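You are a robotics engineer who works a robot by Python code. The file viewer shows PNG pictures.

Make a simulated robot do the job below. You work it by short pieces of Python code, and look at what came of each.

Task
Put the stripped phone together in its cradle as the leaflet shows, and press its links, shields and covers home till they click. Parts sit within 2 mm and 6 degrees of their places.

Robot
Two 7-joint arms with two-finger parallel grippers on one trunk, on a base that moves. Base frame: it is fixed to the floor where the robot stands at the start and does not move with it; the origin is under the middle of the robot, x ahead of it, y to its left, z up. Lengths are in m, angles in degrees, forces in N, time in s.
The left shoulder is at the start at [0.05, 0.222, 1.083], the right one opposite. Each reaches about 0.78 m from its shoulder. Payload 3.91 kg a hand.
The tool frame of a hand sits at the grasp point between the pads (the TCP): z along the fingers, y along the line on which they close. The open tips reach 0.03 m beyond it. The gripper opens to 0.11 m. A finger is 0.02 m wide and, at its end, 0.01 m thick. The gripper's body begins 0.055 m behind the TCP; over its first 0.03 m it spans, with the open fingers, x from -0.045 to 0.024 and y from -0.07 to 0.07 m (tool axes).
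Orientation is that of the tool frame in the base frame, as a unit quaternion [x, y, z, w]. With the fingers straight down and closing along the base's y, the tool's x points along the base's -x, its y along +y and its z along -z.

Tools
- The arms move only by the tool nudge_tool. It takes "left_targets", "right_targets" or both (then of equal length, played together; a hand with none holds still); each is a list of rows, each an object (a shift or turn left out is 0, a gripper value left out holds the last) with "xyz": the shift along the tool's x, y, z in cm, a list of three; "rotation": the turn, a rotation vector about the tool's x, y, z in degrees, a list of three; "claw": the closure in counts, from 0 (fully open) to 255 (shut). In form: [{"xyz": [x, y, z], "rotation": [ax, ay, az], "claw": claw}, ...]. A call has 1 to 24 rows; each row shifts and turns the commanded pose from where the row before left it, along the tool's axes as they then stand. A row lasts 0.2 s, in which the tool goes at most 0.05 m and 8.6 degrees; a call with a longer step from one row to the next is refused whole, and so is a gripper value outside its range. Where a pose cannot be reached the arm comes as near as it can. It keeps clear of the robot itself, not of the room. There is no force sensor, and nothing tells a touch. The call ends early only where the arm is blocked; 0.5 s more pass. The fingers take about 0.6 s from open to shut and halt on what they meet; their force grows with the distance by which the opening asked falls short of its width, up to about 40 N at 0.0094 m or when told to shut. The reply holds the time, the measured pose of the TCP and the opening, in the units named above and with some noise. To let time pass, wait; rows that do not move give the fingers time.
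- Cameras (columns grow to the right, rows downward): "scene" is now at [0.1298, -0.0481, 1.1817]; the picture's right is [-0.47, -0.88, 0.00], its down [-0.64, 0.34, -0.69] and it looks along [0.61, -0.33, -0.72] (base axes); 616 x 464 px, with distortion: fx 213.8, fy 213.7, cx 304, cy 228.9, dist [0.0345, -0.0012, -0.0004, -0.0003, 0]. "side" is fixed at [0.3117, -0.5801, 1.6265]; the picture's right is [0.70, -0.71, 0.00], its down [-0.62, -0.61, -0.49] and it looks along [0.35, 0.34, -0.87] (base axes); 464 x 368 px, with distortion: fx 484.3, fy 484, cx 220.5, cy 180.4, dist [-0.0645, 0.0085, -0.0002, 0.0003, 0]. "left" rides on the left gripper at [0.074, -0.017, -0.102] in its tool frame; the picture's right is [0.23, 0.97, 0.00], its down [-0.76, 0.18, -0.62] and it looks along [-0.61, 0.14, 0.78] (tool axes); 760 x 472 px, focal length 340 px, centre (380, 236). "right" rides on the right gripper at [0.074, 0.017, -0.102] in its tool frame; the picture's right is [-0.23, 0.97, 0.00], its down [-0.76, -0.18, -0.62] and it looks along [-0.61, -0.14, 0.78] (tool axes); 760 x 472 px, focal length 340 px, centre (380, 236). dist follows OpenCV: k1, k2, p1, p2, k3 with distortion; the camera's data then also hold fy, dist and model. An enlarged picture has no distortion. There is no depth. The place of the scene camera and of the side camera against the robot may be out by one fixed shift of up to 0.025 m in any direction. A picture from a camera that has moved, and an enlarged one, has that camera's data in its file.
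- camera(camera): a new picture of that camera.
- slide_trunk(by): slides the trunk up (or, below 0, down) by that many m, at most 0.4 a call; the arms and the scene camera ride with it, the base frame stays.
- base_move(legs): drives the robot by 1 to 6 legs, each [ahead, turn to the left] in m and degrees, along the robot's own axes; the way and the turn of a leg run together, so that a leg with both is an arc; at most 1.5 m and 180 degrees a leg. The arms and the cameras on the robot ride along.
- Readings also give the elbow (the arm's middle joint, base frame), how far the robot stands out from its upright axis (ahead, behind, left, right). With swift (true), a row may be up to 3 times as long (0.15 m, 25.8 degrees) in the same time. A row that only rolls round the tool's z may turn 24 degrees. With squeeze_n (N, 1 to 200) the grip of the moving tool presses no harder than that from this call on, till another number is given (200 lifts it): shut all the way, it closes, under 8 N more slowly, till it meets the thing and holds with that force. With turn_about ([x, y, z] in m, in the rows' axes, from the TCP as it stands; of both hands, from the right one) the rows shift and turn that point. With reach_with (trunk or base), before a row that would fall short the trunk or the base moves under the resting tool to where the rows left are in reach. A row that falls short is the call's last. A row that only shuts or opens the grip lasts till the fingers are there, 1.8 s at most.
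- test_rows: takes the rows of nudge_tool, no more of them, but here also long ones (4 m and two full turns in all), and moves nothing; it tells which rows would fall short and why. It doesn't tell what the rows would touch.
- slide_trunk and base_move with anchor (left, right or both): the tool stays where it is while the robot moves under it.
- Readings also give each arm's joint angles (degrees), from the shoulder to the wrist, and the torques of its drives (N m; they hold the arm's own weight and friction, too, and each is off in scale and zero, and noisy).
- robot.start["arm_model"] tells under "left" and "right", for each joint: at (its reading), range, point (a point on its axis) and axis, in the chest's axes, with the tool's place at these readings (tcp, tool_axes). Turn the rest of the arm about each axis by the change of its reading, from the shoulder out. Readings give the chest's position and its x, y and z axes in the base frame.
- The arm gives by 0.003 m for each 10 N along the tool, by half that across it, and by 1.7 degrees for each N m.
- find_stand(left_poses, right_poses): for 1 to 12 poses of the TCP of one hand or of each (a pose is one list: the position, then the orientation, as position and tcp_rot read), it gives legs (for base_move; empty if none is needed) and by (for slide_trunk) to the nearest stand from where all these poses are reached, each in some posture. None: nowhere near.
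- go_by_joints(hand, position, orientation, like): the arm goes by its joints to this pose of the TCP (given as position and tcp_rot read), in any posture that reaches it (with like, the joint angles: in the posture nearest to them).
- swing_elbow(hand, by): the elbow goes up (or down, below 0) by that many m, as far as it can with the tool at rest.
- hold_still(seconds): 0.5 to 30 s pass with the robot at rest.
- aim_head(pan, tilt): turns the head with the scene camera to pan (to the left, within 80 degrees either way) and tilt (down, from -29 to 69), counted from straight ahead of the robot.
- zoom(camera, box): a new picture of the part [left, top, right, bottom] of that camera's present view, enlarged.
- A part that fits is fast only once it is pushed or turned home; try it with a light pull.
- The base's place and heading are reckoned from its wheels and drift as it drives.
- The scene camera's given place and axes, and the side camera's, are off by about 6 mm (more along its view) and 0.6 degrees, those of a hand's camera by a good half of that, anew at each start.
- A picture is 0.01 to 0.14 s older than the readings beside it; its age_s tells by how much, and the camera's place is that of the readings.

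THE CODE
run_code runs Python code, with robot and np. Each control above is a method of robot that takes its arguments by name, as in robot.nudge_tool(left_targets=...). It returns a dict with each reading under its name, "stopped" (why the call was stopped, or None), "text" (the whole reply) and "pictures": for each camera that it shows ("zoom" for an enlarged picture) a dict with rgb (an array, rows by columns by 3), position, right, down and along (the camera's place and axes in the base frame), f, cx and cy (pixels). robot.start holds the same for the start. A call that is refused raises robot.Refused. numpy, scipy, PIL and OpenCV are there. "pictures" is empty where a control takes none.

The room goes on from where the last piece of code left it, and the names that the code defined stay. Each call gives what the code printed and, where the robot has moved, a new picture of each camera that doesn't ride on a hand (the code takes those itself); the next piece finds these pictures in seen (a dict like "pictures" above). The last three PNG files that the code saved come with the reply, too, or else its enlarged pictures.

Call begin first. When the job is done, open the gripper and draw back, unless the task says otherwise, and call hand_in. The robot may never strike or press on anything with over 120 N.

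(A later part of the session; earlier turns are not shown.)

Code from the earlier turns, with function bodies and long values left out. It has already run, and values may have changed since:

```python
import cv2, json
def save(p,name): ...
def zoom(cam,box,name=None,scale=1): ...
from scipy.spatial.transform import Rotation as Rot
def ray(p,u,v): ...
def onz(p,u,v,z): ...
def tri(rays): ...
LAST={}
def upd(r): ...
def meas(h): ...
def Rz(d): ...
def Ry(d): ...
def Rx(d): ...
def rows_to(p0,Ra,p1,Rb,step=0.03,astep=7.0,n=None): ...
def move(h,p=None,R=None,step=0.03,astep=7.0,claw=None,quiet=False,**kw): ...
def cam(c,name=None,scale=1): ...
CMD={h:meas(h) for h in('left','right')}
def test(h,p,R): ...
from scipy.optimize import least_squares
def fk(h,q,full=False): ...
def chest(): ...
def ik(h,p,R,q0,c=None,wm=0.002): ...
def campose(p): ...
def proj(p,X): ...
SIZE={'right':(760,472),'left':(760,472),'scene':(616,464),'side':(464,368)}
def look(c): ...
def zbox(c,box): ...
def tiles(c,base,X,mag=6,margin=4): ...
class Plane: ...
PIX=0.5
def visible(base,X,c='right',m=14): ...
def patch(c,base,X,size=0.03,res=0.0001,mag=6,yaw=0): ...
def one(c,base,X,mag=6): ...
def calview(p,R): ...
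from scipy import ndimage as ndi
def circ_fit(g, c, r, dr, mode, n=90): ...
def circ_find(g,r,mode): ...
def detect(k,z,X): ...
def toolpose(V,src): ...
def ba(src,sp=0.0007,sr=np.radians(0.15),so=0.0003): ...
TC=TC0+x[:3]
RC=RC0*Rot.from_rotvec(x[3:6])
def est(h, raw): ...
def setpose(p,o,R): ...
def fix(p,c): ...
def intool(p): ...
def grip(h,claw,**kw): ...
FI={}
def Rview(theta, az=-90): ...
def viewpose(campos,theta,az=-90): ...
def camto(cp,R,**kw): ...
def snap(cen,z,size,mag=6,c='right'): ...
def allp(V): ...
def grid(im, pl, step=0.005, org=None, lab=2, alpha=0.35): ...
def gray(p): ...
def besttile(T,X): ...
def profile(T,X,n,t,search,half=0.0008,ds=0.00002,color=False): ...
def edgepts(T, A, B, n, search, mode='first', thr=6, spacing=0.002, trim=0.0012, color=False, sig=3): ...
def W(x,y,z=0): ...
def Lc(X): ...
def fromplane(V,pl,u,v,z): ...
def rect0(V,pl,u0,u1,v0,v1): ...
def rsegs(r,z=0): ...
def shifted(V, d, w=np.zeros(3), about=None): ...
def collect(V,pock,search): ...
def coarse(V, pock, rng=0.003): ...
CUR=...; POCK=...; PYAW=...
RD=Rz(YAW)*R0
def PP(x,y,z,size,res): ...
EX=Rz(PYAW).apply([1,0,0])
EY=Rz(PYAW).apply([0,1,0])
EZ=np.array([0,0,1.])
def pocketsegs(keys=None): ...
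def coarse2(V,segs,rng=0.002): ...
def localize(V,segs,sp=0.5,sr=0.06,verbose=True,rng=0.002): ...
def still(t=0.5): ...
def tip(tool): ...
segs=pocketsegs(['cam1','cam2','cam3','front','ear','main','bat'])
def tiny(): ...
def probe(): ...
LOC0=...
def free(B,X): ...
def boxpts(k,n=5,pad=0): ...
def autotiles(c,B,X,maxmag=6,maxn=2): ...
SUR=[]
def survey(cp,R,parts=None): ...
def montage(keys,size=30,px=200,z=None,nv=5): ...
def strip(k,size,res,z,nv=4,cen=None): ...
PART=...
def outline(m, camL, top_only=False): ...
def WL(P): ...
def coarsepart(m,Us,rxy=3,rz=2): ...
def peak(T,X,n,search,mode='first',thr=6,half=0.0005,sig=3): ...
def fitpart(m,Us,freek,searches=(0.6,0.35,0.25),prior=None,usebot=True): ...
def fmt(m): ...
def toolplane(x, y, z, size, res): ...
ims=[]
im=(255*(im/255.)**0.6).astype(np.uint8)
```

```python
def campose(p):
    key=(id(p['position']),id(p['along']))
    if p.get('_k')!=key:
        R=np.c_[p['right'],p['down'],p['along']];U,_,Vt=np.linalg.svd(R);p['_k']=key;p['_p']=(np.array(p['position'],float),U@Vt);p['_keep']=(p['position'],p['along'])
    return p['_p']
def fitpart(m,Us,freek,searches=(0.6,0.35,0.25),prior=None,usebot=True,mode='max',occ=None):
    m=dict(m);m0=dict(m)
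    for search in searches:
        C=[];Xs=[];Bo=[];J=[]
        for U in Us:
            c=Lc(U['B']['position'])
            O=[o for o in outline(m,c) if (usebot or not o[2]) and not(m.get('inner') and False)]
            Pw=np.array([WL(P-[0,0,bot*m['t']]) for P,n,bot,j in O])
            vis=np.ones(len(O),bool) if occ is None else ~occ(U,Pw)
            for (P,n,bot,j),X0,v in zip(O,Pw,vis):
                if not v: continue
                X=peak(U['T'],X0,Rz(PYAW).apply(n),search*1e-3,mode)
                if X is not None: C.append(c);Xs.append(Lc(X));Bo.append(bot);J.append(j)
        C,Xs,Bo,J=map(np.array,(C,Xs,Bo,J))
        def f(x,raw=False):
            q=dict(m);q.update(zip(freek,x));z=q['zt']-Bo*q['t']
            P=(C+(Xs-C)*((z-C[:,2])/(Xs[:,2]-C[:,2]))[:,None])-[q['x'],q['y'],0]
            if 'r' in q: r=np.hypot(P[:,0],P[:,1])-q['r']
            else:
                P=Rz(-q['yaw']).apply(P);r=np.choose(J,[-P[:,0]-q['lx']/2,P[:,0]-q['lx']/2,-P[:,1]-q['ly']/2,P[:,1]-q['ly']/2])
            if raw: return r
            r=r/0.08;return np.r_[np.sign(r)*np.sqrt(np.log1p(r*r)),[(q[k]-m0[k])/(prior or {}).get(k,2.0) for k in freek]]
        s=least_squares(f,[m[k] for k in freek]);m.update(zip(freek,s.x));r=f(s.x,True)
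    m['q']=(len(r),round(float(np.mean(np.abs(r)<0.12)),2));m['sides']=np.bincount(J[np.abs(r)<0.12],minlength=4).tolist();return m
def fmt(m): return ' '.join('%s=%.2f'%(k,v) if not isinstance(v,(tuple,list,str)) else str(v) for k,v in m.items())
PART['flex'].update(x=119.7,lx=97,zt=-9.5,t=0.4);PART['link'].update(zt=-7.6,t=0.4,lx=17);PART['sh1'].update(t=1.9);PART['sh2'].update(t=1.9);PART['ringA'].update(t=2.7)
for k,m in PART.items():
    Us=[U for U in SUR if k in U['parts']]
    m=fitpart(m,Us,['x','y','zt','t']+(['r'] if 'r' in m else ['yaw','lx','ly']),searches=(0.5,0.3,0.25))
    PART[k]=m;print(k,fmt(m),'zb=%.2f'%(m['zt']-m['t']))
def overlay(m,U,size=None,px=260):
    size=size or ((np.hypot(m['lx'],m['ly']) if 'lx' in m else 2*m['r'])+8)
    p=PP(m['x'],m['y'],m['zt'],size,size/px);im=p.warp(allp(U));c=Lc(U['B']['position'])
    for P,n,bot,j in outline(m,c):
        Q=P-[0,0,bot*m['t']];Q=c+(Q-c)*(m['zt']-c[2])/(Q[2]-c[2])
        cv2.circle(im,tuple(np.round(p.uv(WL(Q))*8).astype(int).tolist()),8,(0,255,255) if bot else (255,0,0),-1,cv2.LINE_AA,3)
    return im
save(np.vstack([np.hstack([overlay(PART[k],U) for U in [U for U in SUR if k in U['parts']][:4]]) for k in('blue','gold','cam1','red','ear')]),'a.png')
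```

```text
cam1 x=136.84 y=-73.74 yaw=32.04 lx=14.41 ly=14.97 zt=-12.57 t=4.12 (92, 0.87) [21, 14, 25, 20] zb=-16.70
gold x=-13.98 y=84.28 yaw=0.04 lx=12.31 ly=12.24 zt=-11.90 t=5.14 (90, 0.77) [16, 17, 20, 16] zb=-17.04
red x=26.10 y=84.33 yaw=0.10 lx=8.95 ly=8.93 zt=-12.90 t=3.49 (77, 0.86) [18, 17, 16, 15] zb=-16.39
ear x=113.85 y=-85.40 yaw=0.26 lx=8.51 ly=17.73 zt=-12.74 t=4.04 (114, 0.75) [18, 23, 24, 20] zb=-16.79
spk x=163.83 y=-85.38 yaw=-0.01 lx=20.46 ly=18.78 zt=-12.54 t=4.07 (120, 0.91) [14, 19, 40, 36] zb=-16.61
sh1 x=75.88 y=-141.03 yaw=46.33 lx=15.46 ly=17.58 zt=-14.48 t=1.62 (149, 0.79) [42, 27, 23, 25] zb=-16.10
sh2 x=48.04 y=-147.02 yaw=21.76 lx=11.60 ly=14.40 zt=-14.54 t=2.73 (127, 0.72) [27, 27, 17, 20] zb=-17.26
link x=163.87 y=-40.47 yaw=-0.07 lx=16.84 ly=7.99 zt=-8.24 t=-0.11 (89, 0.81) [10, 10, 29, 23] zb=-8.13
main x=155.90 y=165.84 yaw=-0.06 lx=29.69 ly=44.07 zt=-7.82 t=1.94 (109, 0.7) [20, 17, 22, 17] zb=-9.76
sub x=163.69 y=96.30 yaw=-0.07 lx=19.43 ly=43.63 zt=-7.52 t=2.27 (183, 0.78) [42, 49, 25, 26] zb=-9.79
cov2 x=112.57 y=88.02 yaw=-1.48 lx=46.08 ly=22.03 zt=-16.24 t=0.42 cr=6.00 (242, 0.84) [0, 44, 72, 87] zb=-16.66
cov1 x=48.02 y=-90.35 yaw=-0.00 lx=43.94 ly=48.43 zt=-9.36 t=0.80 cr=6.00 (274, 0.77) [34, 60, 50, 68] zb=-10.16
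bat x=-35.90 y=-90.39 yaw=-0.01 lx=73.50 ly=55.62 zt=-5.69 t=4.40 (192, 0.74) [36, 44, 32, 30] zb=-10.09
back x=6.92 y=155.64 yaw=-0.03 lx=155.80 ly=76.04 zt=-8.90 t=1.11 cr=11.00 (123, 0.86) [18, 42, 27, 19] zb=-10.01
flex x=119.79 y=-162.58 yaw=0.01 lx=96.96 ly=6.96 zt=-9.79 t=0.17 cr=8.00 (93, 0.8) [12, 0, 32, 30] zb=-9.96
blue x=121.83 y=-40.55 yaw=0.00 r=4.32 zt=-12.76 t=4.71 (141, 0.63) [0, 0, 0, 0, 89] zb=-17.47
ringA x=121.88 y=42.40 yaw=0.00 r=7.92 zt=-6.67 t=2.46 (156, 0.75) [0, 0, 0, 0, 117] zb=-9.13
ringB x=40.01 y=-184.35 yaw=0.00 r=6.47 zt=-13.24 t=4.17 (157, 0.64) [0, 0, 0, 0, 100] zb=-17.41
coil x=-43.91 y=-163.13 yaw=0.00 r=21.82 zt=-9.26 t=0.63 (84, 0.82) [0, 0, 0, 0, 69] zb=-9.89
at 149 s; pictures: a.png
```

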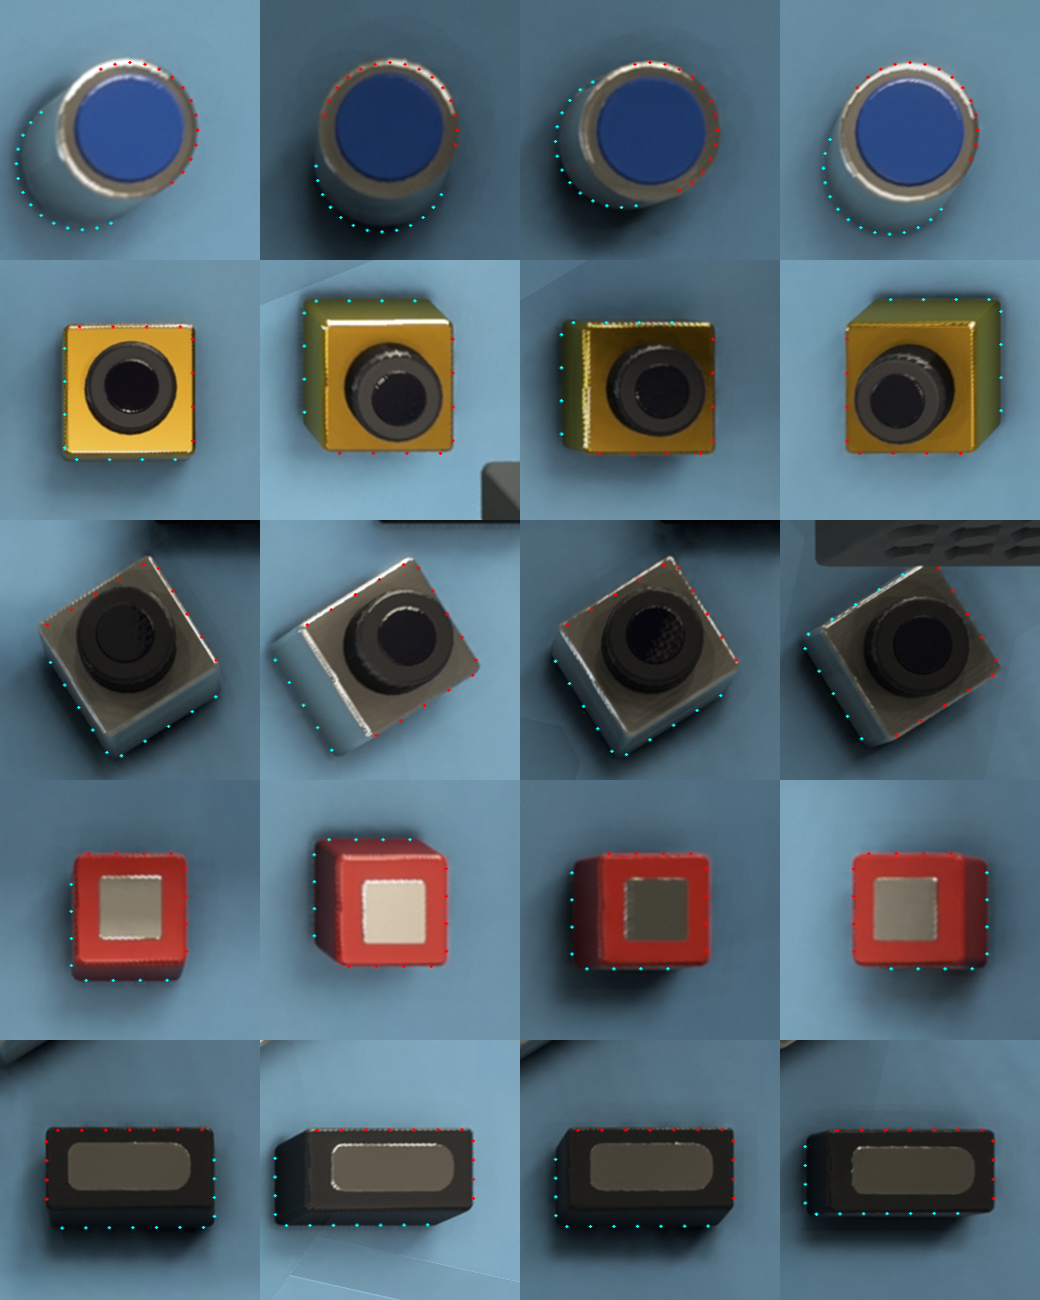

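```python
def probe(tag=''):
    B=look('right');V={'B':B,'T':[one('right',B,W(55,6),4)],'c':'right'};U=localize(V,segs,verbose=False)
    t=Lc(tip(U['tool']));c=Lc(tip(CMD['right']))
    print(tag,'cmd',c.round(2),'true',t.round(2),'d',(t-c).round(2),LAST['right_joint angles'],round(LAST['time_s'],1));return t
def tipto(P,R=None,**kw):
    R=CMD['right'][1] if R is None else R
    return move('right',WL(np.array(P,float))-R.apply([0,0,0.03]),R,quiet=True,**kw)
tipto([55,4,25],RD)
for i in range(5):
    tipto([55,4,20]);tipto([55,4,15]);still();probe('down')
for i in range(8):
    tipto([55+0.2*i,4,20]);tipto([55+0.2*i,4,15]);still();probe('downx')
for i in range(12):
    tipto([56.4-0.2*i,4,15]);still(1);probe('scan')
tiny()
```

```text
down cmd [55.  4. 15.] true [55.11  3.73 13.39] d [ 0.11 -0.27 -1.61] [77.2, 51.4, -87.2, 98.3, 81.1, -83.9, 43.2] 151.5
down cmd [55.  4. 15.] true [55.13  3.73 13.64] d [ 0.13 -0.27 -1.36] [77.1, 51.4, -87.1, 98.3, 81.1, -84.0, 43.2] 153.0
down cmd [55.  4. 15.] true [55.19  3.72 13.97] d [ 0.19 -0.28 -1.03] [77.0, 51.4, -86.9, 98.3, 81.1, -84.1, 43.1] 154.6
down cmd [55.  4. 15.] true [55.69  3.36 14.31] d [ 0.69 -0.64 -0.69] [77.0, 51.4, -86.7, 98.1, 81.0, -84.2, 43.0] 156.2
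down cmd [55.  4. 15.] true [55.68  3.32 14.47] d [ 0.68 -0.68 -0.53] [76.9, 51.4, -86.6, 98.1, 81.0, -84.3, 43.0] 157.7
downx cmd [55.  4. 15.] true [55.26  3.56 14.4 ] d [ 0.26 -0.44 -0.6 ] [76.8, 51.4, -86.4, 98.3, 80.9, -84.4, 43.1] 159.5
downx cmd [55.2  4.  15. ] true [55.57  2.98 14.13] d [ 0.37 -1.02 -0.87] [76.6, 51.4, -86.3, 98.1, 80.9, -84.4, 42.9] 161.2
downx cmd [55.4  4.  15. ] true [56.02  3.66 14.12] d [ 0.62 -0.34 -0.88] [76.5, 51.3, -86.2, 98.1, 80.8, -84.5, 43.0] 162.7
downx cmd [55.6  4.  15. ] true [55.86  3.61 14.27] d [ 0.26 -0.39 -0.73] [76.4, 51.3, -86.0, 98.1, 80.8, -84.5, 43.0] 164.3
downx cmd [55.8  4.  15. ] true [56.34  3.14 13.92] d [ 0.54 -0.86 -1.08] [76.3, 51.3, -85.9, 97.9, 80.7, -84.6, 42.8] 166.1
downx cmd [56.  4. 15.] true [56.63  3.11 14.24] d [ 0.63 -0.89 -0.76] [76.2, 51.3, -85.7, 97.9, 80.7, -84.7, 42.8] 167.7
downx cmd [56.2  4.  15. ] true [57.42  2.64 15.3 ] d [ 1.22 -1.36  0.3 ] [76.3, 51.2, -85.5, 97.7, 80.7, -84.9, 42.6] 169.2
downx cmd [56.4  4.  15. ] true [57.1   3.4  14.23] d [ 0.7  -0.6  -0.77] [77.9, 51.2, -87.6, 97.9, 81.6, -84.0, 42.9] 171.0
scan cmd [56.4  4.  15. ] true [57.08  3.43 14.24] d [ 0.68 -0.57 -0.76] [77.9, 51.2, -87.6, 97.9, 81.6, -84.0, 42.9] 172.2
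scan cmd [56.2  4.  15. ] true [57.08  3.4  14.24] d [ 0.88 -0.6  -0.76] [77.9, 51.3, -87.6, 97.9, 81.6, -84.0, 42.9] 173.5
scan cmd [56.  4. 15.] true [56.28  3.95 15.25] d [ 0.28 -0.05  0.25] [77.9, 51.3, -87.5, 98.1, 81.6, -84.1, 43.1] 175.0
scan cmd [55.8  4.  15. ] true [56.26  4.02 14.23] d [ 0.46  0.02 -0.77] [77.8, 51.3, -87.6, 98.1, 81.5, -84.0, 43.1] 176.5
scan cmd [55.6  4.  15. ] true [56.27  3.95 14.25] d [ 0.67 -0.05 -0.75] [77.8, 51.3, -87.6, 98.1, 81.5, -84.0, 43.1] 177.8
scan cmd [55.4  4.  15. ] true [56.27  3.96 14.25] d [ 0.87 -0.04 -0.75] [77.8, 51.3, -87.6, 98.1, 81.5, -84.0, 43.1] 179.1
scan cmd [55.2  4.  15. ] true [55.65  3.13 14.22] d [ 0.45 -0.87 -0.78] [77.8, 51.5, -87.5, 98.2, 81.5, -84.0, 43.1] 180.5
scan cmd [55.  4. 15.] true [54.83  3.69 14.21] d [-0.17 -0.31 -0.79] [77.8, 51.5, -87.5, 98.5, 81.5, -84.0, 43.3] 181.9
scan cmd [54.8  4.  15. ] true [54.86  3.76 14.23] d [ 0.06 -0.24 -0.77] [77.8, 51.5, -87.5, 98.5, 81.5, -84.0, 43.3] 183.2
scan cmd [54.6  4.  15. ] true [54.85  3.74 14.24] d [ 0.25 -0.26 -0.76] [77.8, 51.5, -87.5, 98.5, 81.5, -84.0, 43.3] 184.5
scan cmd [54.4  4.  15. ] true [54.03  4.29 14.23] d [-0.37  0.29 -0.77] [77.7, 51.6, -87.5, 98.7, 81.5, -84.0, 43.5] 186.1
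scan cmd [54.2  4.  15. ] true [54.05  4.35 14.24] d [-0.15  0.35 -0.76] [77.7, 51.6, -87.5, 98.7, 81.5, -84.0, 43.5] 187.4
at 187 s; pictures: scene, side, t.png
```

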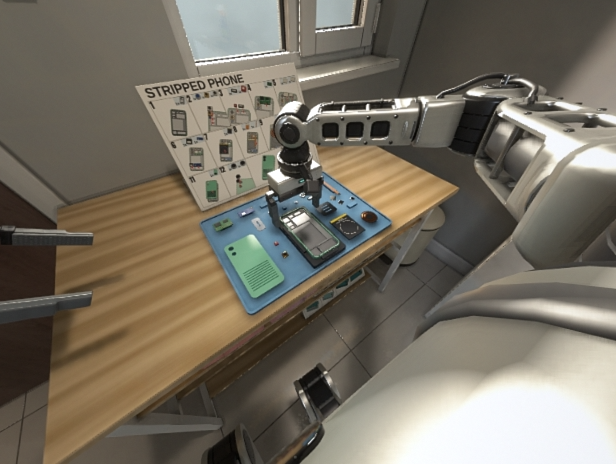

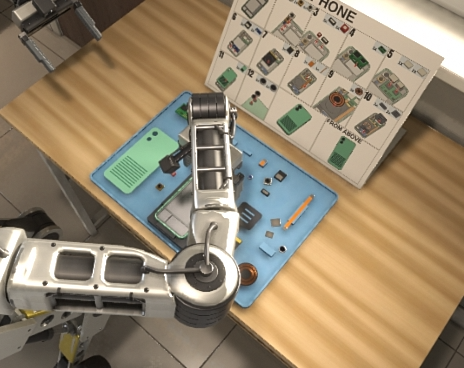

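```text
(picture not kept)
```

```python
def tiltby(dxy,arm=30.0,dyaw=0):
    # shift the point 'arm' mm beyond the TCP by dxy (phone mm) by turning about the TCP
    d=Rz(PYAW).apply([dxy[0],dxy[1],0]);w=np.cross([0,0,-1],d)/arm+np.array([0,0,np.radians(dyaw)])
    return move('right',None,Rot.from_rotvec(w)*CMD['right'][1],quiet=True)
t=probe()
for tgt in([54.5,4.0],[54.2,4.6],[54.3,4.3]):
    for i in range(3):
        tiltby(np.array(tgt)-t[:2]);still();t=probe(str(tgt))
tiny()
```

```text
cmd [54.2  4.  15. ] true [54.05  4.35 14.25] d [-0.15  0.35 -0.75] [77.7, 51.6, -87.5, 98.7, 81.5, -84.0, 43.5] 187.4
[54.5, 4.0] cmd [54.65  3.65 15.01] true [54.89  3.73 14.27] d [ 0.23  0.08 -0.74] [77.8, 51.7, -87.7, 99.4, 80.4, -83.8, 44.1] 188.4
[54.5, 4.0] cmd [54.27  3.92 15.  ] true [54.44  3.92 14.38] d [ 0.17 -0.   -0.62] [77.7, 51.7, -87.6, 99.0, 80.9, -83.9, 43.8] 189.5
[54.5, 4.0] cmd [54.33  4.   15.  ] true [54.44  3.94 14.42] d [ 0.11 -0.06 -0.58] [77.8, 51.7, -87.6, 99.0, 80.9, -83.9, 43.8] 190.2
[54.2, 4.6] cmd [54.09  4.66 15.01] true [54.28  4.21 14.52] d [ 0.19 -0.45 -0.49] [77.4, 52.0, -87.1, 98.5, 82.2, -83.5, 42.6] 191.2
[54.2, 4.6] cmd [54.01  5.05 15.02] true [54.55  4.39 14.5 ] d [ 0.54 -0.66 -0.52] [77.2, 52.1, -86.7, 97.9, 83.1, -83.2, 41.8] 192.4
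[54.2, 4.6] cmd [53.66  5.26 15.03] true [53.68  4.96 14.43] d [ 0.01 -0.3  -0.6 ] [77.2, 52.1, -86.6, 97.7, 83.5, -83.4, 41.6] 193.3
[54.3, 4.3] cmd [54.29  4.6  15.01] true [54.53  4.34 14.51] d [ 0.25 -0.26 -0.5 ] [77.4, 52.0, -87.0, 98.6, 81.9, -83.5, 42.8] 194.3
[54.3, 4.3] cmd [54.05  4.56 15.01] true [54.54  4.44 14.44] d [ 0.48 -0.11 -0.57] [77.3, 51.9, -86.9, 98.1, 82.4, -83.6, 42.4] 195.4
[54.3, 4.3] cmd [53.82  4.41 15.01] true [54.6   4.52 14.48] d [ 0.79  0.11 -0.53] [77.5, 51.5, -87.0, 97.9, 82.4, -84.1, 42.5] 196.3
at 196 s; pictures: scene, side, t.png
```

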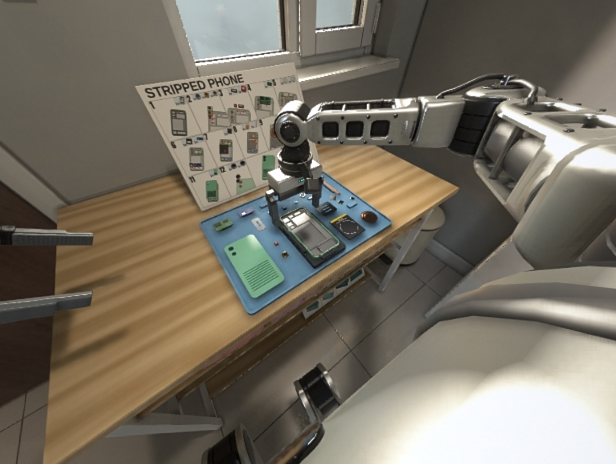

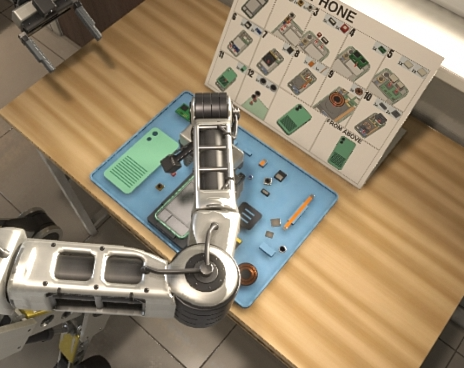

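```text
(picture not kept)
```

```python
s_=np.array([(0.45,-0.35),(0.07,-0.08),(0.13,0),(-0.11,0.66),(-0.19,1.05),(-0.54,1.26),(0.09,0.6),(-0.15,0.56),(-0.38,0.41),(0,0)])
t_=np.array([(54.89,3.73),(54.44,3.92),(54.44,3.94),(54.28,4.21),(54.55,4.39),(53.68,4.96),(54.53,4.34),(54.54,4.44),(54.6,4.52),(54.05,4.35)])
a=np.radians(144.3);Bm=np.array([[np.cos(a),np.sin(a)],[-np.sin(a),np.cos(a)]])
for L_ in range(0,260,10):
    q=(t_-s_*L_/30-[54.05,4.35])@Bm.T
    print(L_,np.abs(np.exp(2j*np.pi*q).mean(0)).round(2),end=' | ')
print()
# test: turn about the wrist centre (190 mm above the TCP) in small steps
def turnabout(dxy,L=220.0):
    p,R=CMD['right'];piv=p+R.apply([0,0,0.03-L*1e-3])
    d=Rz(PYAW).apply([dxy[0],dxy[1],0]);Q=Rot.from_rotvec(np.cross([0,0,-1],d)/L)
    return move('right',piv+Q.apply(p-piv),Q*R,quiet=True)
tipto([55,4,15],RD);still();probe()
for i in range(10):
    turnabout([0.2,0]);still();probe('wrist')
tiny()
```

```text
0 [0.54 0.34] | 10 [0.56 0.6 ] | 20 [0.43 0.59] | 30 [0.27 0.3 ] | 40 [0.18 0.11] | 50 [0.36 0.41] | 60 [0.21 0.48] | 70 [0.31 0.3 ] | 80 [0.37 0.16] | 90 [0.12 0.32] | 100 [0.54 0.33] | 110 [0.43 0.24] | 120 [0.29 0.4 ] | 130 [0.13 0.6 ] | 140 [0.21 0.57] | 150 [0.36 0.33] | 160 [0.36 0.26] | 170 [0.68 0.51] | 180 [0.44 0.59] | 190 [0.33 0.43] | 200 [0.3  0.16] | 210 [0.14 0.1 ] | 220 [0.4  0.14] | 230 [0.31 0.1 ] | 240 [0.47 0.3 ] | 250 [0.27 0.45] | 
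 cmd [55.  4. 15.] true [55.41  3.99 14.55] d [ 0.41 -0.01 -0.45] [77.6, 51.3, -87.3, 98.3, 81.3, -84.3, 43.3] 197.3
wrist cmd [55.2  4.  15. ] true [55.39  3.87 14.5 ] d [ 0.19 -0.13 -0.5 ] [77.6, 51.3, -87.3, 98.3, 81.3, -84.3, 43.3] 198.0
wrist cmd [55.4  4.  15. ] true [55.39  3.91 14.51] d [-0.01 -0.09 -0.49] [77.6, 51.3, -87.3, 98.3, 81.3, -84.3, 43.3] 198.8
wrist cmd [55.6  4.  15. ] true [55.84  3.55 14.48] d [ 0.24 -0.45 -0.52] [77.6, 51.3, -87.3, 98.2, 81.3, -84.3, 43.1] 200.0
wrist cmd [55.8  4.  15. ] true [55.82  3.42 14.43] d [ 0.02 -0.58 -0.57] [77.6, 51.3, -87.3, 98.2, 81.3, -84.3, 43.1] 200.7
wrist cmd [56.  4. 15.] true [56.46  4.27 14.46] d [ 0.46  0.27 -0.55] [77.6, 51.1, -87.2, 98.0, 81.3, -84.3, 43.2] 201.7
wrist cmd [56.2  4.  15. ] true [56.43  4.28 14.44] d [ 0.23  0.28 -0.56] [77.6, 51.1, -87.2, 98.1, 81.3, -84.3, 43.2] 202.5
wrist cmd [56.4  4.  15. ] true [57.27  3.68 14.46] d [ 0.87 -0.32 -0.54] [77.6, 51.1, -87.2, 97.8, 81.3, -84.3, 43.0] 203.4
wrist cmd [56.6   4.   15.01] true [57.47  4.05 14.55] d [ 0.87  0.05 -0.45] [77.6, 51.3, -87.2, 98.2, 81.0, -84.0, 43.2] 204.5
wrist cmd [56.8   4.   15.01] true [57.46  4.08 14.56] d [ 0.66  0.08 -0.45] [77.6, 51.3, -87.2, 98.2, 81.0, -84.0, 43.2] 205.3
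wrist cmd [57.    4.   15.01] true [58.3   3.5  14.59] d [ 1.3  -0.5  -0.41] [77.6, 51.2, -87.1, 98.0, 81.0, -84.0, 43.0] 206.3
at 206 s; pictures: scene, side, t.png
```

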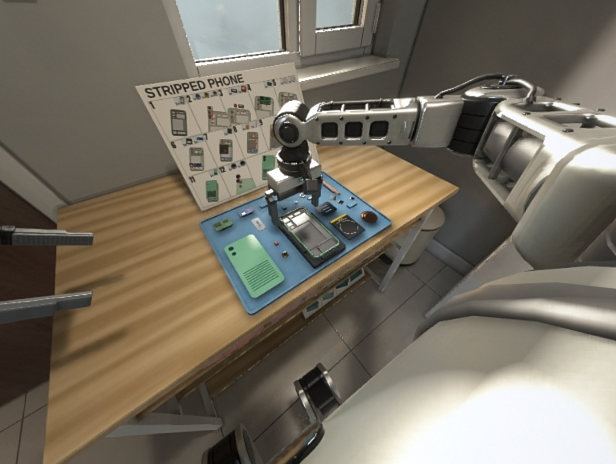

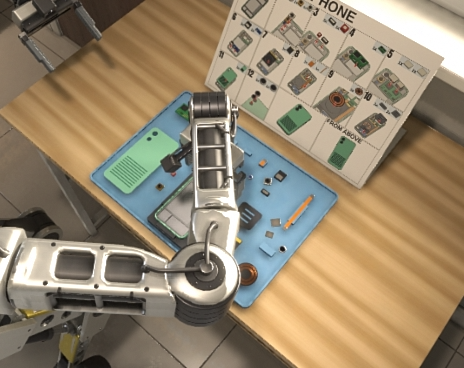

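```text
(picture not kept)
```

```python
FIX={'wallo':dict(x=4.0,y=4.37,yaw=0,lx=156,ly=76,zt=5.0,t=0,cr=12),'walli':dict(x=4.0,y=4.37,yaw=0,lx=152,ly=72,zt=5.0,t=0,cr=11),'cradle':dict(x=4.0,y=4.37,yaw=0,lx=180,ly=100,zt=-7.5,t=9.3,cr=8)}
def boxhit(C,P,cen,R,half,eps=0.0):
    # does the segment C->P (any common units) cross the box?
    a=(C-cen)@R;b=(P-cen)@R;d=b-a;d=np.where(np.abs(d)<1e-12,1e-12,d)
    t1=(-half-a)/d;t2=(half-a)/d
    lo=np.minimum(t1,t2).max(-1);hi=np.maximum(t1,t2).min(-1)
    return (lo<hi)&(lo<1-eps)&(hi>0)
def fingerocc(C,Pw,tool,w,pad=0.0006):
    p,R=tool;Rm=R.as_matrix();hit=np.zeros(len(Pw),bool)
    for s in(-1,1):
        for (y0,y1,z0,z1,hx) in((0,0.0112,0.008,0.030,0.0102),(0,0.016,-0.06,0.014,0.0108)):
            hit|=boxhit(C,Pw,p+R.apply([0.0002,s*(w/2+(y0+y1)/2),(z0+z1)/2]),Rm,np.array([hx,(y1-y0)/2,(z1-z0)/2])+pad)
    hit|=boxhit(C,Pw,p+R.apply([-0.010,0,-0.072]),Rm,np.array([0.036,0.072,0.02]))
    return hit
RIBS=[dict(x=53,y=17.7,yaw=0,lx=38.2,ly=1.2,zt=3.4,t=3.4),dict(x=53,y=-29.1,yaw=0,lx=38.2,ly=1.2,zt=3.4,t=3.4),dict(x=-56,y=17.7,yaw=0,lx=18.3,ly=1.2,zt=3.4,t=3.4),dict(x=-56,y=-29.3,yaw=0,lx=18.3,ly=1.2,zt=3.4,t=3.4)]
WALLS=[dict(x=4,y=41.3,yaw=0,lx=156,ly=2,zt=5,t=12),dict(x=4,y=-32.55,yaw=0,lx=156,ly=2,zt=5,t=12),dict(x=81,y=4.37,yaw=0,lx=2,ly=76,zt=5,t=12),dict(x=-73,y=4.37,yaw=0,lx=2,ly=76,zt=5,t=12),dict(x=4,y=4.37,yaw=0,lx=154,ly=74,zt=-2.3,t=6)]
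def solidocc(C,Pw,solids,pad=0.25):
    c=Lc(C);P=Lc(Pw);hit=np.zeros(len(P),bool)
    for m in solids:
        hx,hy=(m['r'],m['r']) if 'r' in m else (m['lx']/2,m['ly']/2);t=max(m['t'],0.3);up=m.get('up',0)
        hit|=boxhit(c,P,np.array([m['x'],m['y'],m['zt']-t/2+up/2]),Rz(m['yaw']).as_matrix(),np.array([hx+pad,hy+pad,t/2+up/2]))
    return hit
def occfix(U,Pw):
    return ~free(U['B'],Pw)
allU=CUR+SUR
for k in FIX:
    FIX[k]=fitpart(FIX[k],allU,['x','y','zt','lx','ly']+(['t'] if k=='cradle' else []),searches=(1.5,0.8,0.4,0.3) if k=='cradle' else (0.6,0.3,0.25),occ=occfix);print(k,fmt(FIX[k]))
save(np.hstack([overlay(FIX['cradle'],U,size=190,px=700) for U in(CUR[3],SUR[8])]),'a.png')
```

```text
wallo x=4.18 y=4.39 yaw=0.00 lx=155.82 ly=75.96 zt=4.86 t=0.00 cr=12.00 (428, 0.82) [54, 122, 93, 80]
walli x=4.31 y=4.43 yaw=0.00 lx=152.05 ly=71.77 zt=4.81 t=0.00 cr=11.00 (437, 0.88) [86, 110, 80, 110]
cradle x=3.06 y=4.43 yaw=0.00 lx=177.76 ly=95.80 zt=-5.13 t=11.58 cr=8.00 (201, 0.85) [18, 44, 60, 49]
at 206 s; pictures: a.png
```

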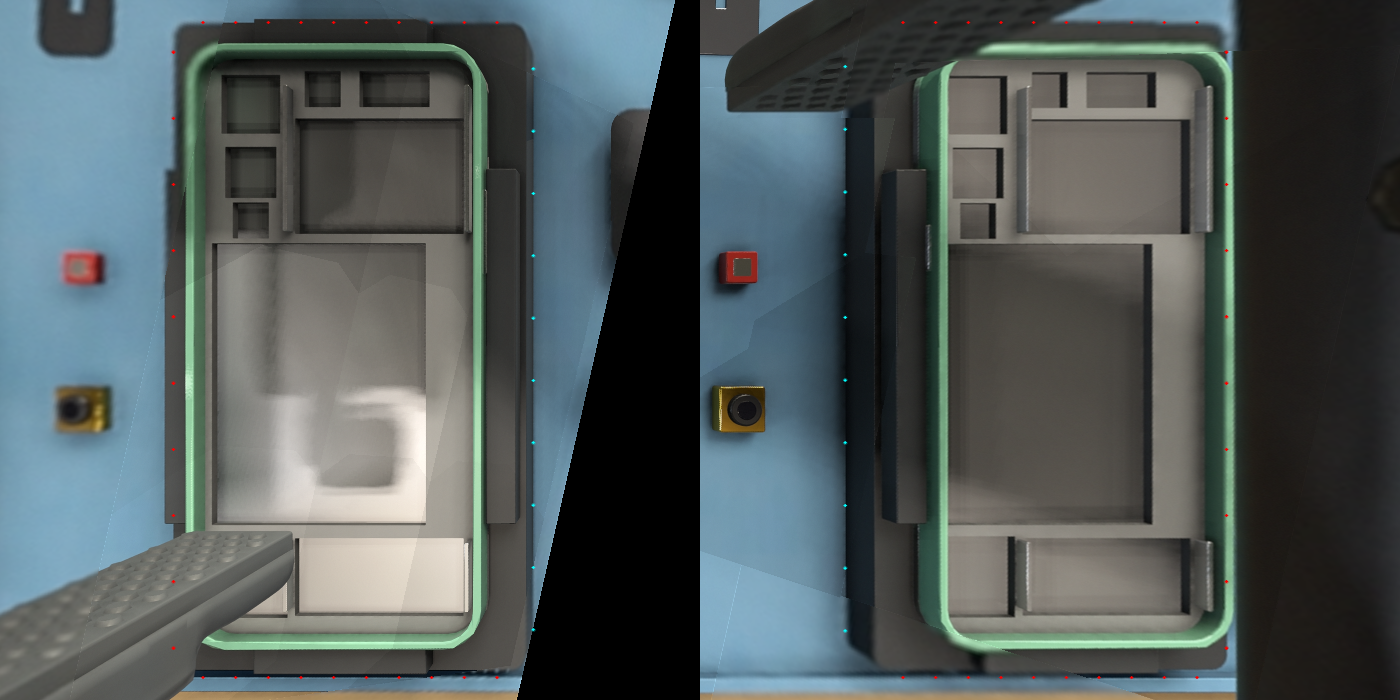

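```python
FIX.pop('cradle',None)
ZM=-16.8
PART['blue'].update(r=4.4,zt=-12.7,t=4.1,x=121.9);PART['gold'].update(lx=12.8,ly=12.8,zt=-12.35,t=4.35,x=-13.88,y=84.32,yaw=0,up=1.6);PART['cam1'].update(lx=14.85,ly=14.85,zt=-12.45,t=4.35,x=137.0,y=-73.63,up=1.6)
PART['sh1'].update(lx=15.7,ly=17.7,zt=-14.75,t=1.9,x=76.0);PART['sh2'].update(lx=11.75,ly=14.65,zt=-14.75,t=1.9,x=48.12);PART['ringB'].update(r=6.9,zt=-14.0,t=2.8,x=40.1,y=-184.55);PART['link'].update(t=0.3,zt=-8.0)
HELD=None;GONE=set()   # GONE: parts not to be used as landmarks
def landmarks(C,tool,w,skip=(),maxd=210):
    c=Lc(C);Ls=[]
    parts={k:m for k,m in PART.items() if k!=HELD}
    solids=list(parts.values())+RIBS+WALLS+EXTRA_OCC
    def add(P,n,mode,sg,own,name):
        if not len(P): return
        P=np.array(P,float);Pw=WL(P);n=np.array(n,float)
        ok=np.linalg.norm((P-c)[:,:2],axis=1)<maxd
        for off in(-0.5,0.5):
            Q=WL(P+n*off+[0,0,0.02]);ok&=~solidocc(C,Q,[s for s in solids if not any(s is o for o in own)])
            if tool is not None: ok&=~fingerocc(C,Q,tool,w)
        for a,b in zip(Pw[ok],Rz(PYAW).apply(n)[ok]): Ls.append((a,b,mode,sg,name))
    for k,r in POCK.items():
        if k in skip: continue
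        m=dict(x=(r[0]+r[1])/2,y=(r[2]+r[3])/2,yaw=0,lx=r[1]-r[0],ly=r[3]-r[2],zt=0,t=0);O=outline(m,c)
        add([o[0] for o in O],[o[1] for o in O],'first',0.05,[],'p_'+k)
    for k,m in list(FIX.items())+list(parts.items()):
        if k in skip or k in GONE: continue
        O=outline(m,c)
        if k=='flex': O=[o for o in O if o[3]>=2]
        add([o[0]-[0,0,o[2]*m['t']] for o in O],[o[1] for o in O],'max',0.09 if k in FIX else 0.12,WALLS+[m] if k in FIX or m['x']>-200 and m['zt']<-3 and False else [m],k)
    return Ls
EXTRA_OCC=[]
def picktiles(c,B,P,n=3,mag=4,have=()):
    Wd,H=SIZE[c];uv=proj(B,P);front=((P-B['position'])@B['along'])>0
    left=front&(uv[:,0]>3)&(uv[:,0]<Wd-3)&(uv[:,1]>3)&(uv[:,1]<H-3)
    for t in have:
        q=proj(t,P);left&=~((q[:,0]>25)&(q[:,0]<Wd-25)&(q[:,1]>25)&(q[:,1]<H-25))
    tw,th=Wd/mag,H/mag;out=[]
    xs,ys=np.meshgrid(np.linspace(0,Wd-tw,40),np.linspace(0,H-th,30));xs=xs.ravel();ys=ys.ravel()
    for i in range(n):
        ins=(uv[None,:,0]>xs[:,None]+4)&(uv[None,:,0]<xs[:,None]+tw-4)&(uv[None,:,1]>ys[:,None]+4)&(uv[None,:,1]<ys[:,None]+th-4)&left
        j=ins.sum(1).argmax()
        if ins[j].sum()<8: break
        out.append(zbox(c,[xs[j],ys[j],xs[j]+tw,ys[j]+th]));left&=~ins[j]
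    return out
def loc2(V,Ls,sp=0.45,sr=0.08,rng=0.0015,verbose=True,searches=(0.0006,0.0003)):
    o0,Rm0=campose(V['B']);e=np.zeros(6)
    if rng:
        d=np.arange(-rng,rng+1e-6,0.0001);Dg=d[:,None,None]*EX+d[None,:,None]*EY;S=np.zeros(Dg.shape[:2])
        for X,n,mode,sg,_ in Ls:
            p=besttile(V['T'],X+Dg[[0,0,-1,-1],[0,-1,0,-1]]*1.2)
            if p is None: continue
            g=gray(p);a=(proj(p,X+Dg+n*0.00012)-PIX).astype(np.float32);b=(proj(p,X+Dg-n*0.00012)-PIX).astype(np.float32)
            S+=np.minimum(np.abs(cv2.remap(g,a[...,0],a[...,1],1)-cv2.remap(g,b[...,0],b[...,1],1)),20)
        S=ndi.gaussian_filter(S,1.0)*(1-0.04*(np.linalg.norm(Dg,axis=2)/rng)**2)
        i,j=np.unravel_index(S.argmax(),S.shape);e[:3]=-Dg[i,j]*1e3
    U=shifted(V,e[:3]*1e-3)
    for search in searches:
        o,R=campose(U['B']);D=[];AA=[];NN=[];SG=[];NM=[]
        for A,n,mode,sg,name in Ls:
            X=peak(U['T'],A,n,search,mode)
            if X is not None: D.append((X-o)@R);AA.append(A);NN.append(n);SG.append(sg);NM.append(name)
        D,AA,NN,SG,NM=map(np.array,(D,AA,NN,SG,NM))
        if len(D)<5: print('few landmarks');U=dict(V);U['tool']=V['B'].get('tool');U['sd']=np.ones(3);return U
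        def f(e,raw=False):
            o=o0+e[:3]*1e-3;R=Rot.from_rotvec(np.radians(e[3:])).as_matrix()@Rm0;d=D@R.T
            X=o+d*((AA[:,2]-o[2])/d[:,2])[:,None];r=((X-AA)*NN).sum(1)*1e3
            if raw: return r
            r=r/SG;return np.r_[np.sign(r)*np.sqrt(np.log1p(r*r))*0.7,e[:3]/sp,e[3:]/sr]
        s=least_squares(f,e);e=s.x;U=shifted(V,e[:3]*1e-3,np.radians(e[3:]))
    r=f(e,True);o,R=campose(U['B']);Cv=np.linalg.inv(s.jac.T@s.jac);U['e']=e
    if V['c']=='right':
        Rt=Rot.from_matrix(R)*RC.inv();U['tool']=(o-Rt.apply(TC),Rt);a=(tip(U['tool'])-o)*1e3*np.pi/180
        J=np.c_[np.eye(3),np.array([[0,a[2],-a[1]],[-a[2],0,a[0]],[a[1],-a[0],0]])];U['sd']=np.sqrt(np.diag(J@Cv@J.T))
    U['inl']=np.mean(np.abs(r)<SG*1.5);U['n']=len(r)
    if verbose: print('loc n',len(r),'inl %.2f'%U['inl'],'corr',e.round(2),'sd',U.get('sd',np.zeros(1)).round(2),{k:int((NM==k).sum()) for k in dict.fromkeys(NM.tolist())} if verbose>1 else '')
    return U
def tyaw(R): 
    v=Rz(-PYAW).apply(R.apply([0,1,0]));return np.degrees(np.arctan2(-v[0],v[1]))
def ttilt(R): return np.degrees(Rz(-PYAW).apply(R.apply([0,0,1]))[:2])
def see(n=2,skip=(),verbose=1,mag=4,focus=None,fmag=6):
    still();B=look('right');w=LAST['right_width']
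    Ls=landmarks(B['position'],B['tool'],w,skip)
    T=[one('right',B,tip(B['tool'])+[0,0,-0.002] if focus is None else WL(np.array(focus,float)),fmag)]
    T+=picktiles('right',B,np.array([l[0] for l in Ls]),n,mag,T)
    U=loc2({'B':B,'T':T,'c':'right'},Ls,verbose=verbose);U['w']=w;U['Ls']=Ls
    U['tip']=Lc(tip(U['tool']))
    if verbose: print(' tip',U['tip'].round(2),'cmd',Lc(tip(CMD['right'])).round(2),'yaw %.2f'%tyaw(U['tool'][1]),'tilt',ttilt(U['tool'][1]).round(2),'w',w)
    return U
def RY(yaw): return Rz(yaw)*RD
def claw(wmm): return int(np.clip(round(255*(1-wmm/110.)),0,255))
m=PART['blue']
tipto([55,4,40],RD);grip('right',claw(17))
tipto([m['x'],m['y'],30],RY(-90));tipto([m['x'],m['y'],-3],RY(-90))
U=see(verbose=2)
save(U['T'][0],'a.png');save(U['B'],'b.png')
```

```text
claw 216 w 0.017 None
loc n 189 inl 0.93 corr [-0.15 -0.02 -0.53  0.02 -0.03  0.02] sd [0.03 0.03 0.04] {'p_cam1': 23, 'p_cam2': 20, 'p_cam3': 16, 'p_front': 12, 'p_ear': 4, 'p_main': 6, 'p_bat': 5, 'wallo': 6, 'walli': 8, 'ear': 19, 'spk': 24, 'link': 18, 'blue': 28}
 tip [122.7  -41.    -4.94] cmd [121.9  -40.55  -3.  ] yaw -89.82 tilt [ 0.05 -0.16] w 0.017
at 212 s; pictures: scene, side, a.png, b.png
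```

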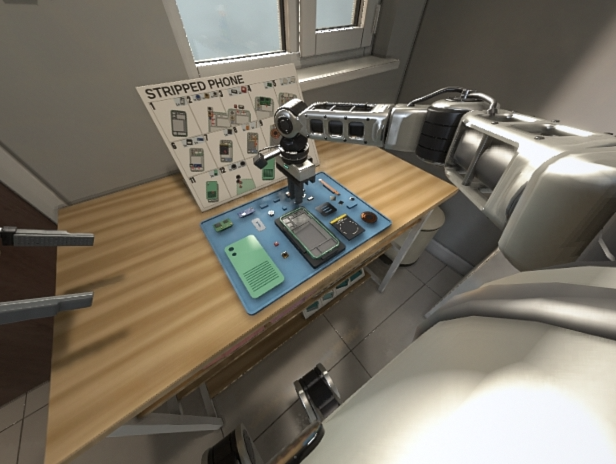

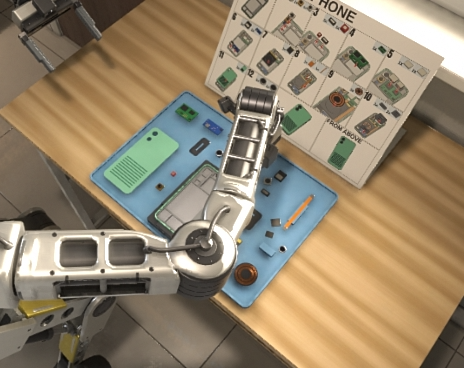

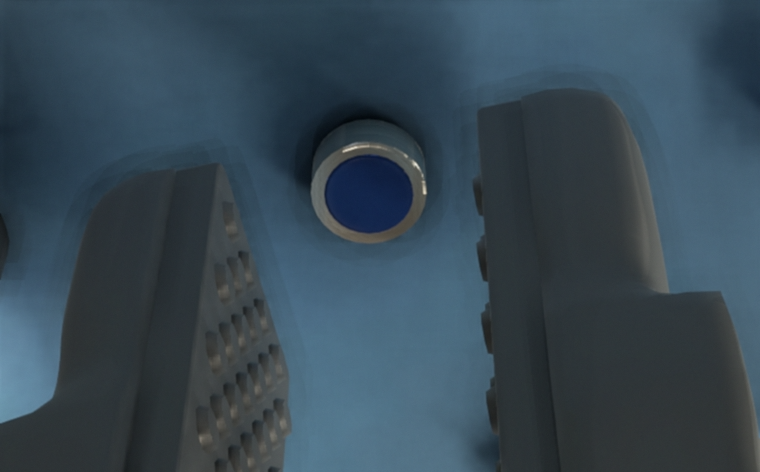

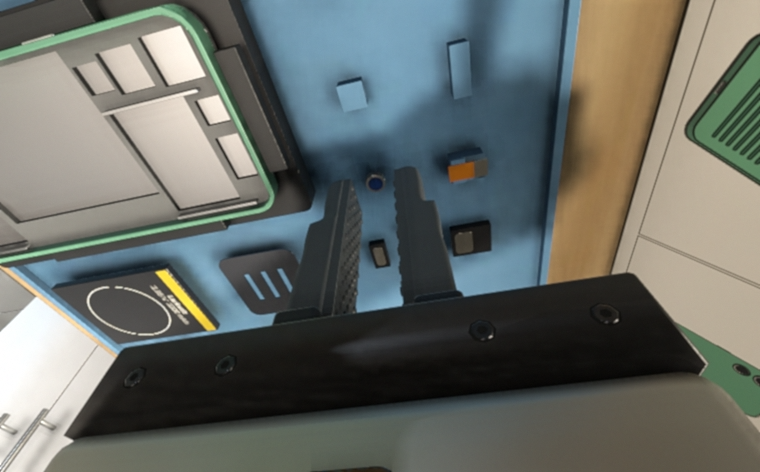

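```python
def shiftby(d):
    return move('right',CMD['right'][0]+Rz(PYAW).apply(d)*1e-3,quiet=True)
def servo(goal,U,tol=(0.5,0.5,0.55),maxit=6,off=None,tilt=False,yaw=None,ytol=0.35,**kw):
    # bring the tip (or the point 'off', tool mm from the tip) to goal
    goal=np.array(goal,float);tol=np.array(tol)
    for it in range(maxit+1):
        P=U['tip'] if off is None else Lc(tip(U['tool'])+U['tool'][1].apply(np.array(off)*1e-3))
        e=goal-P;ey=0 if yaw is None else (yaw-tyaw(U['tool'][1])+180)%360-180
        print('  it',it,'err',e.round(2),'yawerr %.2f'%ey,'tilt',ttilt(U['tool'][1]).round(1),'n',U.get('n'),'inl %.2f'%U.get('inl',0),'sd',U['sd'].round(2))
        U['err']=e;U['ok']=bool((np.abs(e)<=tol).all() and abs(ey)<=ytol)
        if U['ok'] or it==maxit: break
        if abs(ey)<=ytol: ey=0
        dz=e[2] if abs(e[2])>tol[2] else 0
        dz=np.sign(dz)*max(1,round(abs(dz))) if dz else 0
        cur=np.radians(ttilt(CMD['right'][1]))*30-np.radians(BASETILT)*30
        if tilt and np.linalg.norm(cur+e[:2])<0.8:
            w=np.cross([0,0,-1],Rz(PYAW).apply([e[0],e[1],0]))/30*0.9+[0,0,np.radians(ey)]
            move('right',CMD['right'][0]+[0,0,dz*1e-3],Rot.from_rotvec(w)*CMD['right'][1],quiet=True)
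        else:
            d=np.where(np.abs(e[:2])>tol[:2]*0.5,e[:2],0);w=np.array([0,0,np.radians(ey)])
            if tilt: d=e[:2]+cur;w=w+np.cross([0,0,-1],Rz(PYAW).apply([-cur[0],-cur[1],0]))/30
            move('right',CMD['right'][0]+Rz(PYAW).apply([d[0],d[1],dz])*1e-3,Rot.from_rotvec(w)*CMD['right'][1],quiet=True)
        U=see(verbose=0,**kw)
    return U
BASETILT=np.zeros(2)
def sideview(c,P,size=(40,60),res=0.07,mag=6,name=None,V=None):
    # upright picture, metric at the distance of P (phone mm)
    X=WL(np.array(P,float))
    if V is None: B=look(c);V={'B':B,'T':[one(c,B,X,mag)]}
    d=X-V['B']['position'];d/=np.linalg.norm(d);r=np.cross(d,EZ);r/=np.linalg.norm(r);up=np.cross(r,d)
    h,w=int(size[0]/res),int(size[1]/res);u,v=np.meshgrid(np.arange(w)-(w-1)/2,np.arange(h)-(h-1)/2)
    G=X+(u[...,None]*r-v[...,None]*up)*res*1e-3;p=V['T'][0];uv=(proj(p,G)-PIX).astype(np.float32)
    im=cv2.remap(p['rgb'],uv[...,0],uv[...,1],cv2.INTER_CUBIC)
    if name: save(im,name)
    return im
LVIEW=viewpose([0.62,0.10,0.84],32)
move('left',*LVIEW)
m=PART['blue']
U=see();U=servo([m['x'],m['y']+0.7,-9],U,tol=(0.6,0.6,0.8))
U=servo([m['x'],m['y']+0.7,-14.3],U)
a=sideview('left',[m['x'],m['y'],-12])
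grip('right',255,squeeze_n=4);still(1)
U=see(skip=['blue']);b=sideview('left',[m['x'],m['y'],-12])
save(np.hstack([a,b]),'a.png');save(U['T'][0],'b.png')
```

```text
left at [ 0.6376 -0.0268  0.8477] err mm [ 0.6    -1.0851 -1.0038] rot err [ 0.1191  0.0239 -0.2913] w 0.1099 t 214.4
loc n 189 inl 0.92 corr [-0.12 -0.03 -0.43  0.01 -0.03  0.01] sd [0.03 0.03 0.04] 
 tip [122.74 -41.09  -4.79] cmd [121.9  -40.55  -3.  ] yaw -89.84 tilt [ 0.05 -0.17] w 0.017
  it 0 err [-0.84  1.24 -4.21] yawerr 0.00 tilt [ 0.1 -0.2] n 189 inl 0.92 sd [0.03 0.03 0.04]
  it 1 err [ 0.39  0.07 -0.78] yawerr 0.00 tilt [ 0.  -0.2] n 190 inl 0.93 sd [0.03 0.02 0.04]
  it 0 err [ 0.39  0.07 -6.08] yawerr 0.00 tilt [ 0.  -0.2] n 190 inl 0.93 sd [0.03 0.02 0.04]
  it 1 err [-0.04 -0.37 -0.47] yawerr 0.00 tilt [ 0.  -0.2] n 185 inl 0.92 sd [0.03 0.02 0.03]
claw 255 w 0.0081 None
loc n 146 inl 0.99 corr [ 0.16  0.01 -0.17 -0.03 -0.02  0.07] sd [0.05 0.04 0.09] 
 tip [121.95 -39.66 -14.48] cmd [121.45 -39.31 -13.  ] yaw -89.80 tilt [ 0.03 -0.26] w 0.0081
at 220 s; pictures: scene, side, a.png, b.png
```

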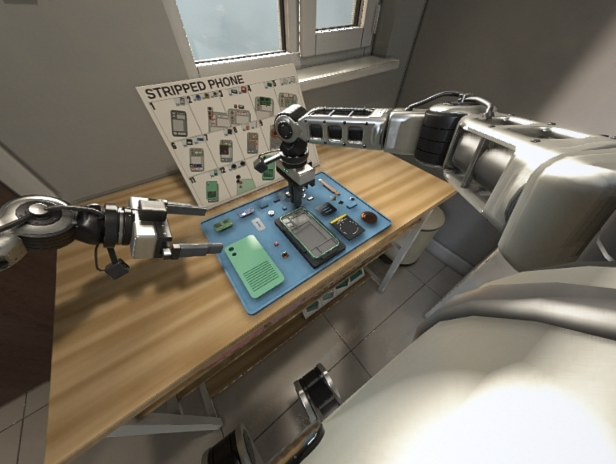

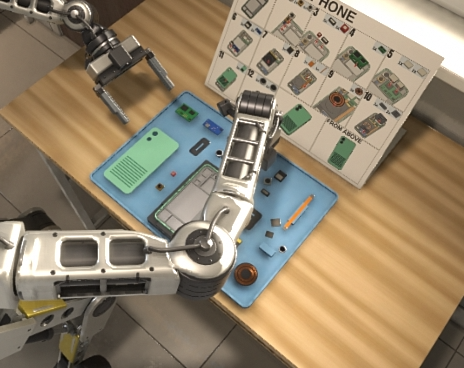

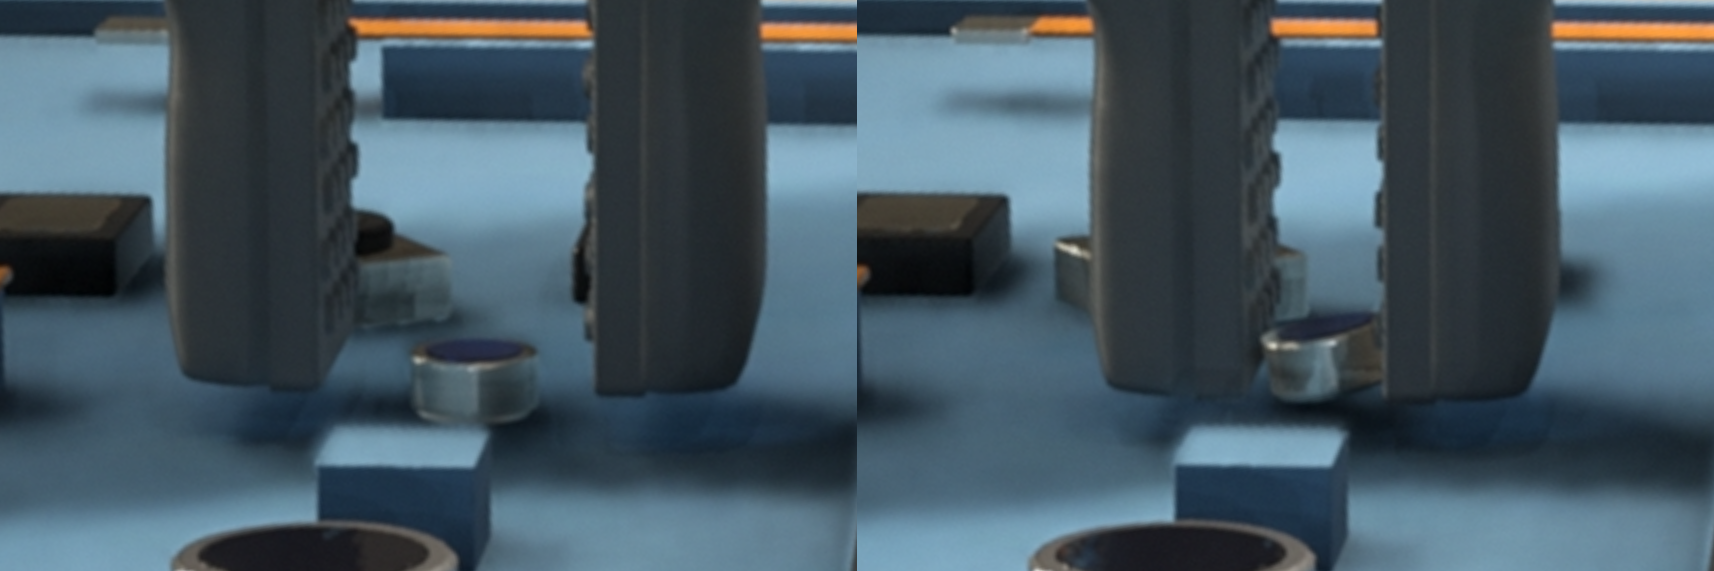

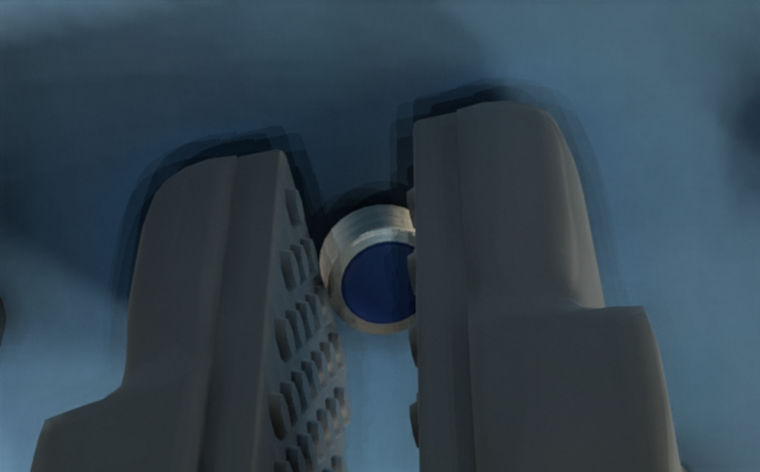

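```python
grip('right',claw(12.5));still(0.5)
a=sideview('left',[m['x'],m['y'],-12],size=(24,36))
U=see(skip=['blue']);f=fitpart(coarsepart(PART['blue'],[U],2,0),[U],['x','y'],occ=lambda U,P:fingerocc(U['B']['position'],P,U['tool'],U['w']));print(fmt(f))
grip('right',claw(8.2));still(0.5)
b=sideview('left',[m['x'],m['y'],-12],size=(24,36))
U2=see(skip=['blue'])
save(np.hstack([a,b]),'a.png');save(np.hstack([U['T'][0]['rgb'][:,150:600],U2['T'][0]['rgb'][:,150:600]]),'b.png')
```

```text
claw 226 w 0.0122 None
loc n 152 inl 0.93 corr [ 0.17 -0.16 -0.14  0.03 -0.03  0.03] sd [0.03 0.03 0.04] 
 tip [121.92 -39.69 -14.52] cmd [121.45 -39.31 -13.  ] yaw -89.85 tilt [ 0.04 -0.21] w 0.0122
x=121.42 y=-40.55 yaw=0.00 r=4.40 zt=-12.70 t=4.10 (22, 1.0) [0, 0, 0, 0, 22]
claw 236 w 0.0087 None
loc n 146 inl 0.99 corr [ 0.16  0.01 -0.17 -0.03 -0.02  0.07] sd [0.05 0.04 0.09] 
 tip [121.95 -39.66 -14.47] cmd [121.45 -39.31 -13.  ] yaw -89.80 tilt [ 0.03 -0.26] w 0.0087
at 223 s; pictures: scene, side, a.png, b.png
```

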